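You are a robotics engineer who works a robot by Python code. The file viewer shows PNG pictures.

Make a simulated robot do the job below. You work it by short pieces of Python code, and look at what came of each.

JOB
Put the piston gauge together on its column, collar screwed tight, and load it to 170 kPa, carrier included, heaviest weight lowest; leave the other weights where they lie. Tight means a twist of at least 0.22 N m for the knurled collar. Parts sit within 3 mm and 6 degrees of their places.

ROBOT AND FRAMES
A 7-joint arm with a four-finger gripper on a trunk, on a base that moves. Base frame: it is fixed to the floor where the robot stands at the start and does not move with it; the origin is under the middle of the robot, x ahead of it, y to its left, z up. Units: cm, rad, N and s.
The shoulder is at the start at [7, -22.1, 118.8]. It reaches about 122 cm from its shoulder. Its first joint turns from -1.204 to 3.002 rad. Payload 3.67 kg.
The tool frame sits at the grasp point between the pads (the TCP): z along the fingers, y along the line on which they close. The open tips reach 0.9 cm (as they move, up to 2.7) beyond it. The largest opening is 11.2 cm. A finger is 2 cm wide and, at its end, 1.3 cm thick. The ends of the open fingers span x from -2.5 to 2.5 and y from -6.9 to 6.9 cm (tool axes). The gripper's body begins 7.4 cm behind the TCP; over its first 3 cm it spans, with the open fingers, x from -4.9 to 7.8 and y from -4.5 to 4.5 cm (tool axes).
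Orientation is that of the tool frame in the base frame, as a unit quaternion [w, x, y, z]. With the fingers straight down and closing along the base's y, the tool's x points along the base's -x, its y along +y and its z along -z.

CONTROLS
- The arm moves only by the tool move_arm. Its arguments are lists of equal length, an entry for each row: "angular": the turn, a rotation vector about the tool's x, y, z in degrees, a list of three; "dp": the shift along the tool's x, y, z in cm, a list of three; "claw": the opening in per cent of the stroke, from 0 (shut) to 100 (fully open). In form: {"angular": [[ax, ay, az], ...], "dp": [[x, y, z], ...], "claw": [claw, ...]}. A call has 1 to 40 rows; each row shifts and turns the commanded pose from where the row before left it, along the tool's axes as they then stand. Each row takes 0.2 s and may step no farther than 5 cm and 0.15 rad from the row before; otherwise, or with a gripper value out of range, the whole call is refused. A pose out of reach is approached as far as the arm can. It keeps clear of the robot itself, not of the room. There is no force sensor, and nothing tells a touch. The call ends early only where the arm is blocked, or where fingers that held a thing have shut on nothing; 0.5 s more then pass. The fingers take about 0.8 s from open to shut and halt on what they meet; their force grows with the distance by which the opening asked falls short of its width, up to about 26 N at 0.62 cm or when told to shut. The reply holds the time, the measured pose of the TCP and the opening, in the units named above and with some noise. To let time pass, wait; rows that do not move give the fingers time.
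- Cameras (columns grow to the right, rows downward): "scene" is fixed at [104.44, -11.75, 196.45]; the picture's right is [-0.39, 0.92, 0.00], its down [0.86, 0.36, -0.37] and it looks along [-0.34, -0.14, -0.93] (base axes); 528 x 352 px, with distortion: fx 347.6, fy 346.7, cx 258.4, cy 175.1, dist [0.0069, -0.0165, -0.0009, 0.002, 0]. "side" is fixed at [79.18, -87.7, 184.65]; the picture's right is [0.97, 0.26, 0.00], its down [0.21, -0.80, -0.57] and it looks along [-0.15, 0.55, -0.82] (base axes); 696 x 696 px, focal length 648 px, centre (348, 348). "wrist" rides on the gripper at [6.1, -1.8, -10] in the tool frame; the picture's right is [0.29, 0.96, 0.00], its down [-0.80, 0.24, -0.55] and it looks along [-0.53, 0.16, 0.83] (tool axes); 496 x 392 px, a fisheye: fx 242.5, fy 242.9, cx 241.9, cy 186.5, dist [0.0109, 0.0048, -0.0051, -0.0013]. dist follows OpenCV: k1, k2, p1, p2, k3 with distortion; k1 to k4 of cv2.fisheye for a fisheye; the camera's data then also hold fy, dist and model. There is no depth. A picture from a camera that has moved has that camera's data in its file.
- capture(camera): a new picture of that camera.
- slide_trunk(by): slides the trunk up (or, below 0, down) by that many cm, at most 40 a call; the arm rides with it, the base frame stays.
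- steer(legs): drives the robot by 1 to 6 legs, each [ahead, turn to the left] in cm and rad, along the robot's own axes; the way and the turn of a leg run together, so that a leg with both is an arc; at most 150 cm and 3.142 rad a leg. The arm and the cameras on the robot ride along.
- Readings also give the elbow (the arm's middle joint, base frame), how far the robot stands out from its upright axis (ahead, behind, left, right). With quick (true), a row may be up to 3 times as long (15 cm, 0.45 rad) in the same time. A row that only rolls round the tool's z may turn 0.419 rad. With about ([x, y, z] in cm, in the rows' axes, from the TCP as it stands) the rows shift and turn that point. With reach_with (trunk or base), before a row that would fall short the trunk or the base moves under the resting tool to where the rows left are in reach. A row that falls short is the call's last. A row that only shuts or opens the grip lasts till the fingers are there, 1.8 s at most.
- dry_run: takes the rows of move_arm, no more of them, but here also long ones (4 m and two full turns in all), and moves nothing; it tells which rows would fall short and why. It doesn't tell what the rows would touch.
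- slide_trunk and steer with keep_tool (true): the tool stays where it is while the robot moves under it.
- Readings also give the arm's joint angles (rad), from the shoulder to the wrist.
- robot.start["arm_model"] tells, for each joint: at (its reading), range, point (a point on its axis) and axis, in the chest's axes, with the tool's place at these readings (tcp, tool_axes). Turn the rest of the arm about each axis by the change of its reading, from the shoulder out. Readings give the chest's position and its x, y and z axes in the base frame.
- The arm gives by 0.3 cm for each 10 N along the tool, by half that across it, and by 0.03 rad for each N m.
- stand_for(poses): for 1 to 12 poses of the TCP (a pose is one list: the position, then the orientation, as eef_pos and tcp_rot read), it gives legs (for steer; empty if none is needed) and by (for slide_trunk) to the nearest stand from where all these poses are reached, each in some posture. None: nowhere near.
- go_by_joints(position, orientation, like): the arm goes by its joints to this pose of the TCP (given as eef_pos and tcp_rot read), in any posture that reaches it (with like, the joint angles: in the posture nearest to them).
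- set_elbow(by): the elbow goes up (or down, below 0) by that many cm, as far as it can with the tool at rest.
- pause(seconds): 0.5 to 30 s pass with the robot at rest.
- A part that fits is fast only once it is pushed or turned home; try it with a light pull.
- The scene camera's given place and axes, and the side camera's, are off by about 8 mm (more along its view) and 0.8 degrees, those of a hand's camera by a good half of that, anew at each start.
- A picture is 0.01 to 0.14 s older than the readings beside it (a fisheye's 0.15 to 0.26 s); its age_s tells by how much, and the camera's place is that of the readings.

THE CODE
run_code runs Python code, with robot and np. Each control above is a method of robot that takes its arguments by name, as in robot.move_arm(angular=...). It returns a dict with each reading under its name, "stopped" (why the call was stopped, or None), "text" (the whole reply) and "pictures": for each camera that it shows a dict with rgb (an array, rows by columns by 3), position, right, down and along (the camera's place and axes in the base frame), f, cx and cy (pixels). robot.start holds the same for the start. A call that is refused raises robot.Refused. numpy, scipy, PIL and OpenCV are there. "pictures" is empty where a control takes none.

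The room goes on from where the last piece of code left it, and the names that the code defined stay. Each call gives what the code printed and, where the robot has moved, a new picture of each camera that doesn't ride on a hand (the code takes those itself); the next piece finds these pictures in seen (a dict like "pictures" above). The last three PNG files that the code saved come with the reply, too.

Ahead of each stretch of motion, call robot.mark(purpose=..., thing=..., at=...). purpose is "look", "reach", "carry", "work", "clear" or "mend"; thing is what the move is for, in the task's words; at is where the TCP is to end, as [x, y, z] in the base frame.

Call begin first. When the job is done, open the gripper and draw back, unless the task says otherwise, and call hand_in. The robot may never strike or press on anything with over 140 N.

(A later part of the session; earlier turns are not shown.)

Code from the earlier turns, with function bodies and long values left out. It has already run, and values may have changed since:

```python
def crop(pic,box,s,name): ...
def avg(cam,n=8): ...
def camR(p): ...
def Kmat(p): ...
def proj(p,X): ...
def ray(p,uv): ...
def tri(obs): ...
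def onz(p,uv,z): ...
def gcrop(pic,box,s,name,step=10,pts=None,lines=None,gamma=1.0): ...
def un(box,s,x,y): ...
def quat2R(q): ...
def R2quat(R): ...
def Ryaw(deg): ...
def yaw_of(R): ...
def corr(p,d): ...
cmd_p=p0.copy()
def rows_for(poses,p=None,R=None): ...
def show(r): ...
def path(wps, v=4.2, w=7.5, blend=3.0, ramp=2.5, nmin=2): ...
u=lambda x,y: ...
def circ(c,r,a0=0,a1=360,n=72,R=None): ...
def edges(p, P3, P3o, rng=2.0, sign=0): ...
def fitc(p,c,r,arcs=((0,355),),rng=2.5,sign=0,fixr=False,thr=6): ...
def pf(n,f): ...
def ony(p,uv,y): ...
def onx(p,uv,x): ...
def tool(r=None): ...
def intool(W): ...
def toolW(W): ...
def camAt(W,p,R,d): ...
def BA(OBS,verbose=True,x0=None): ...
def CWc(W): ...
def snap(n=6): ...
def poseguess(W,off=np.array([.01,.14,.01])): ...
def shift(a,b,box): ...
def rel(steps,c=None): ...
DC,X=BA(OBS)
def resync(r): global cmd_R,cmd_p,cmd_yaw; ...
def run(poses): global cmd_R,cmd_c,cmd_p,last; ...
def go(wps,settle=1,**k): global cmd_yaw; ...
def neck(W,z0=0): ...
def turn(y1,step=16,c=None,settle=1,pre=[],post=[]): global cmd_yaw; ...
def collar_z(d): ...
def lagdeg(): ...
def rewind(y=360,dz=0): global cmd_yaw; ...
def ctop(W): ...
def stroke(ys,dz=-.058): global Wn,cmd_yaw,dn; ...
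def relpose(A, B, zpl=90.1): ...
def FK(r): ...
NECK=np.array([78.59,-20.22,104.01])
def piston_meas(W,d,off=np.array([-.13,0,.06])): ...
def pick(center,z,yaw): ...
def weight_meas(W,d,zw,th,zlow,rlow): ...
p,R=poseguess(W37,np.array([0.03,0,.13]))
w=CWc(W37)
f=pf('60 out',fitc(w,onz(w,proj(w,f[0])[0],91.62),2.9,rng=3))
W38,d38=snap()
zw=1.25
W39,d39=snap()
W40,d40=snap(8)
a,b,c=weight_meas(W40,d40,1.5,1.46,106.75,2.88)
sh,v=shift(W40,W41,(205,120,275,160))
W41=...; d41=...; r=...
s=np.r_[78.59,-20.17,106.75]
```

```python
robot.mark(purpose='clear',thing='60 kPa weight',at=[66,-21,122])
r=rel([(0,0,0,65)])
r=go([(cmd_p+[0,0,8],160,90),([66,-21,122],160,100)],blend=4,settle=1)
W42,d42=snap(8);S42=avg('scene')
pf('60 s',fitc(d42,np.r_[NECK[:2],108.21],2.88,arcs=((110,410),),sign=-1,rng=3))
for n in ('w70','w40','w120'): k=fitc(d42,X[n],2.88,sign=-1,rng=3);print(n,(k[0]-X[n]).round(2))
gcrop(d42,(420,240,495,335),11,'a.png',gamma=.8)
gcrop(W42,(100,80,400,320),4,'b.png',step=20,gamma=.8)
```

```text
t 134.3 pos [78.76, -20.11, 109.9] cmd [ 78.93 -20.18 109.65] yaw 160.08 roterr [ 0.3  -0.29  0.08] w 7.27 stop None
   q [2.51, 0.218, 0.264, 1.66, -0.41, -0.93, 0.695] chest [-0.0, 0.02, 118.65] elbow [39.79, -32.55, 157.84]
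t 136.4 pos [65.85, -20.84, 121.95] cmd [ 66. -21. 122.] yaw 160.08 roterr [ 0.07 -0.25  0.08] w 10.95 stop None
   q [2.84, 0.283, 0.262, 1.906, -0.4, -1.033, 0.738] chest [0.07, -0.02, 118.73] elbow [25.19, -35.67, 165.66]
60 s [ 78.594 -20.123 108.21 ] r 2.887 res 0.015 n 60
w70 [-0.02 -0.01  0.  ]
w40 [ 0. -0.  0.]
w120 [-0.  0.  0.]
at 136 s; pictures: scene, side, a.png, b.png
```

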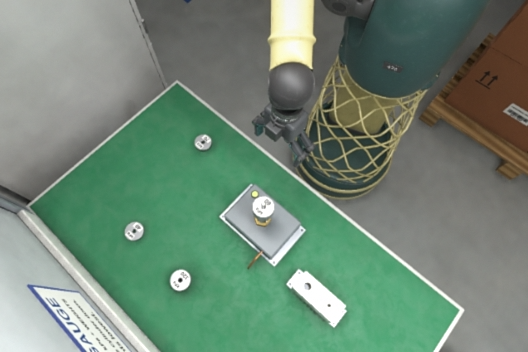

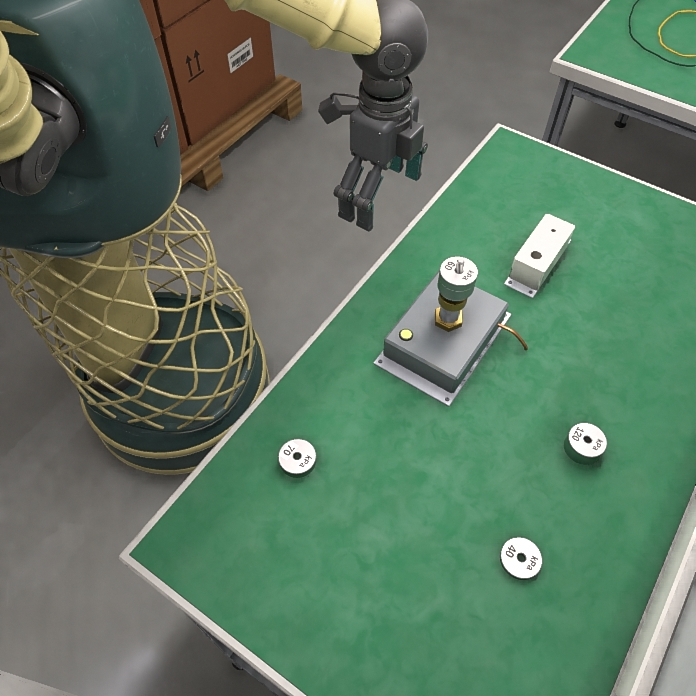

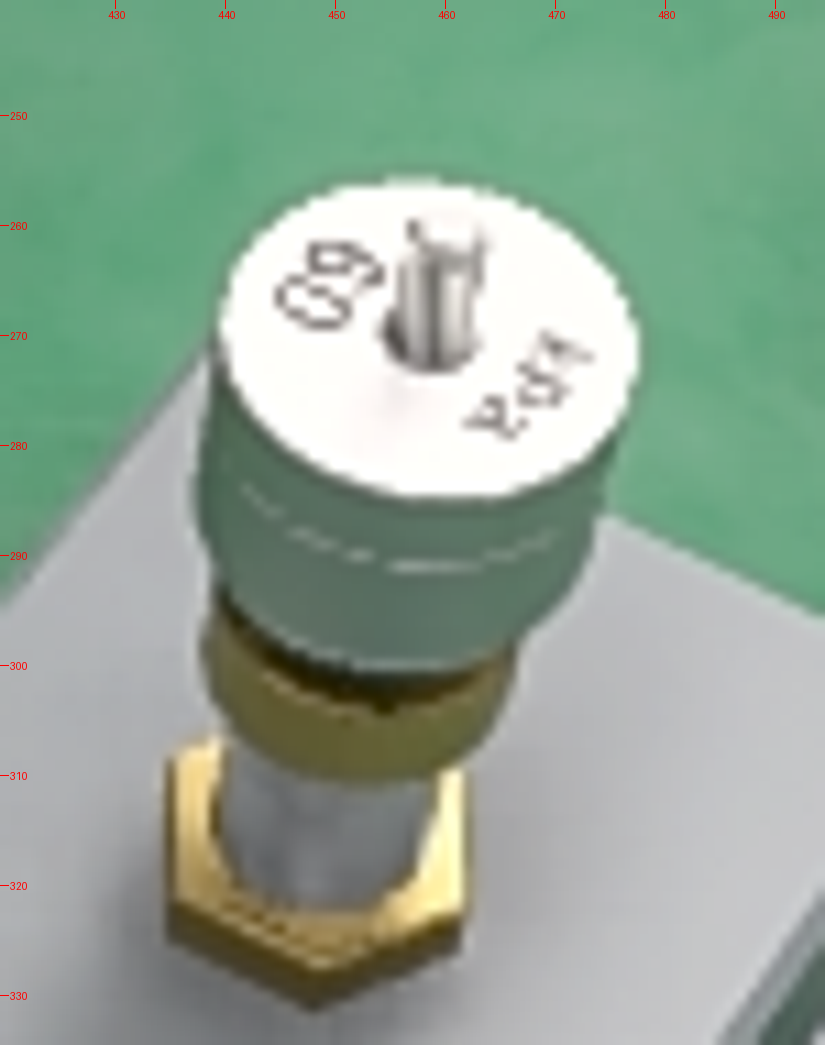

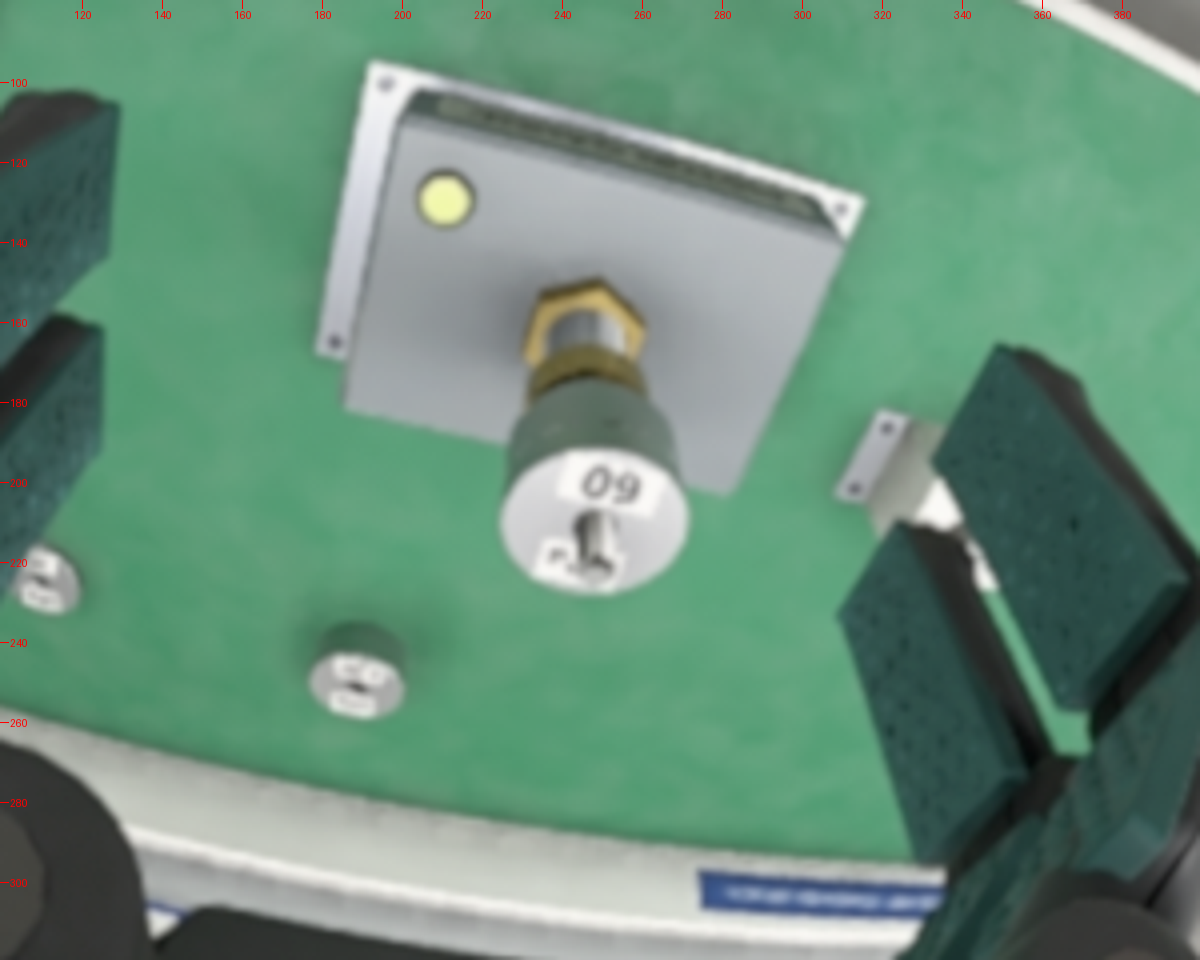

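Request:
hand_in()

```text
Handed in.
```

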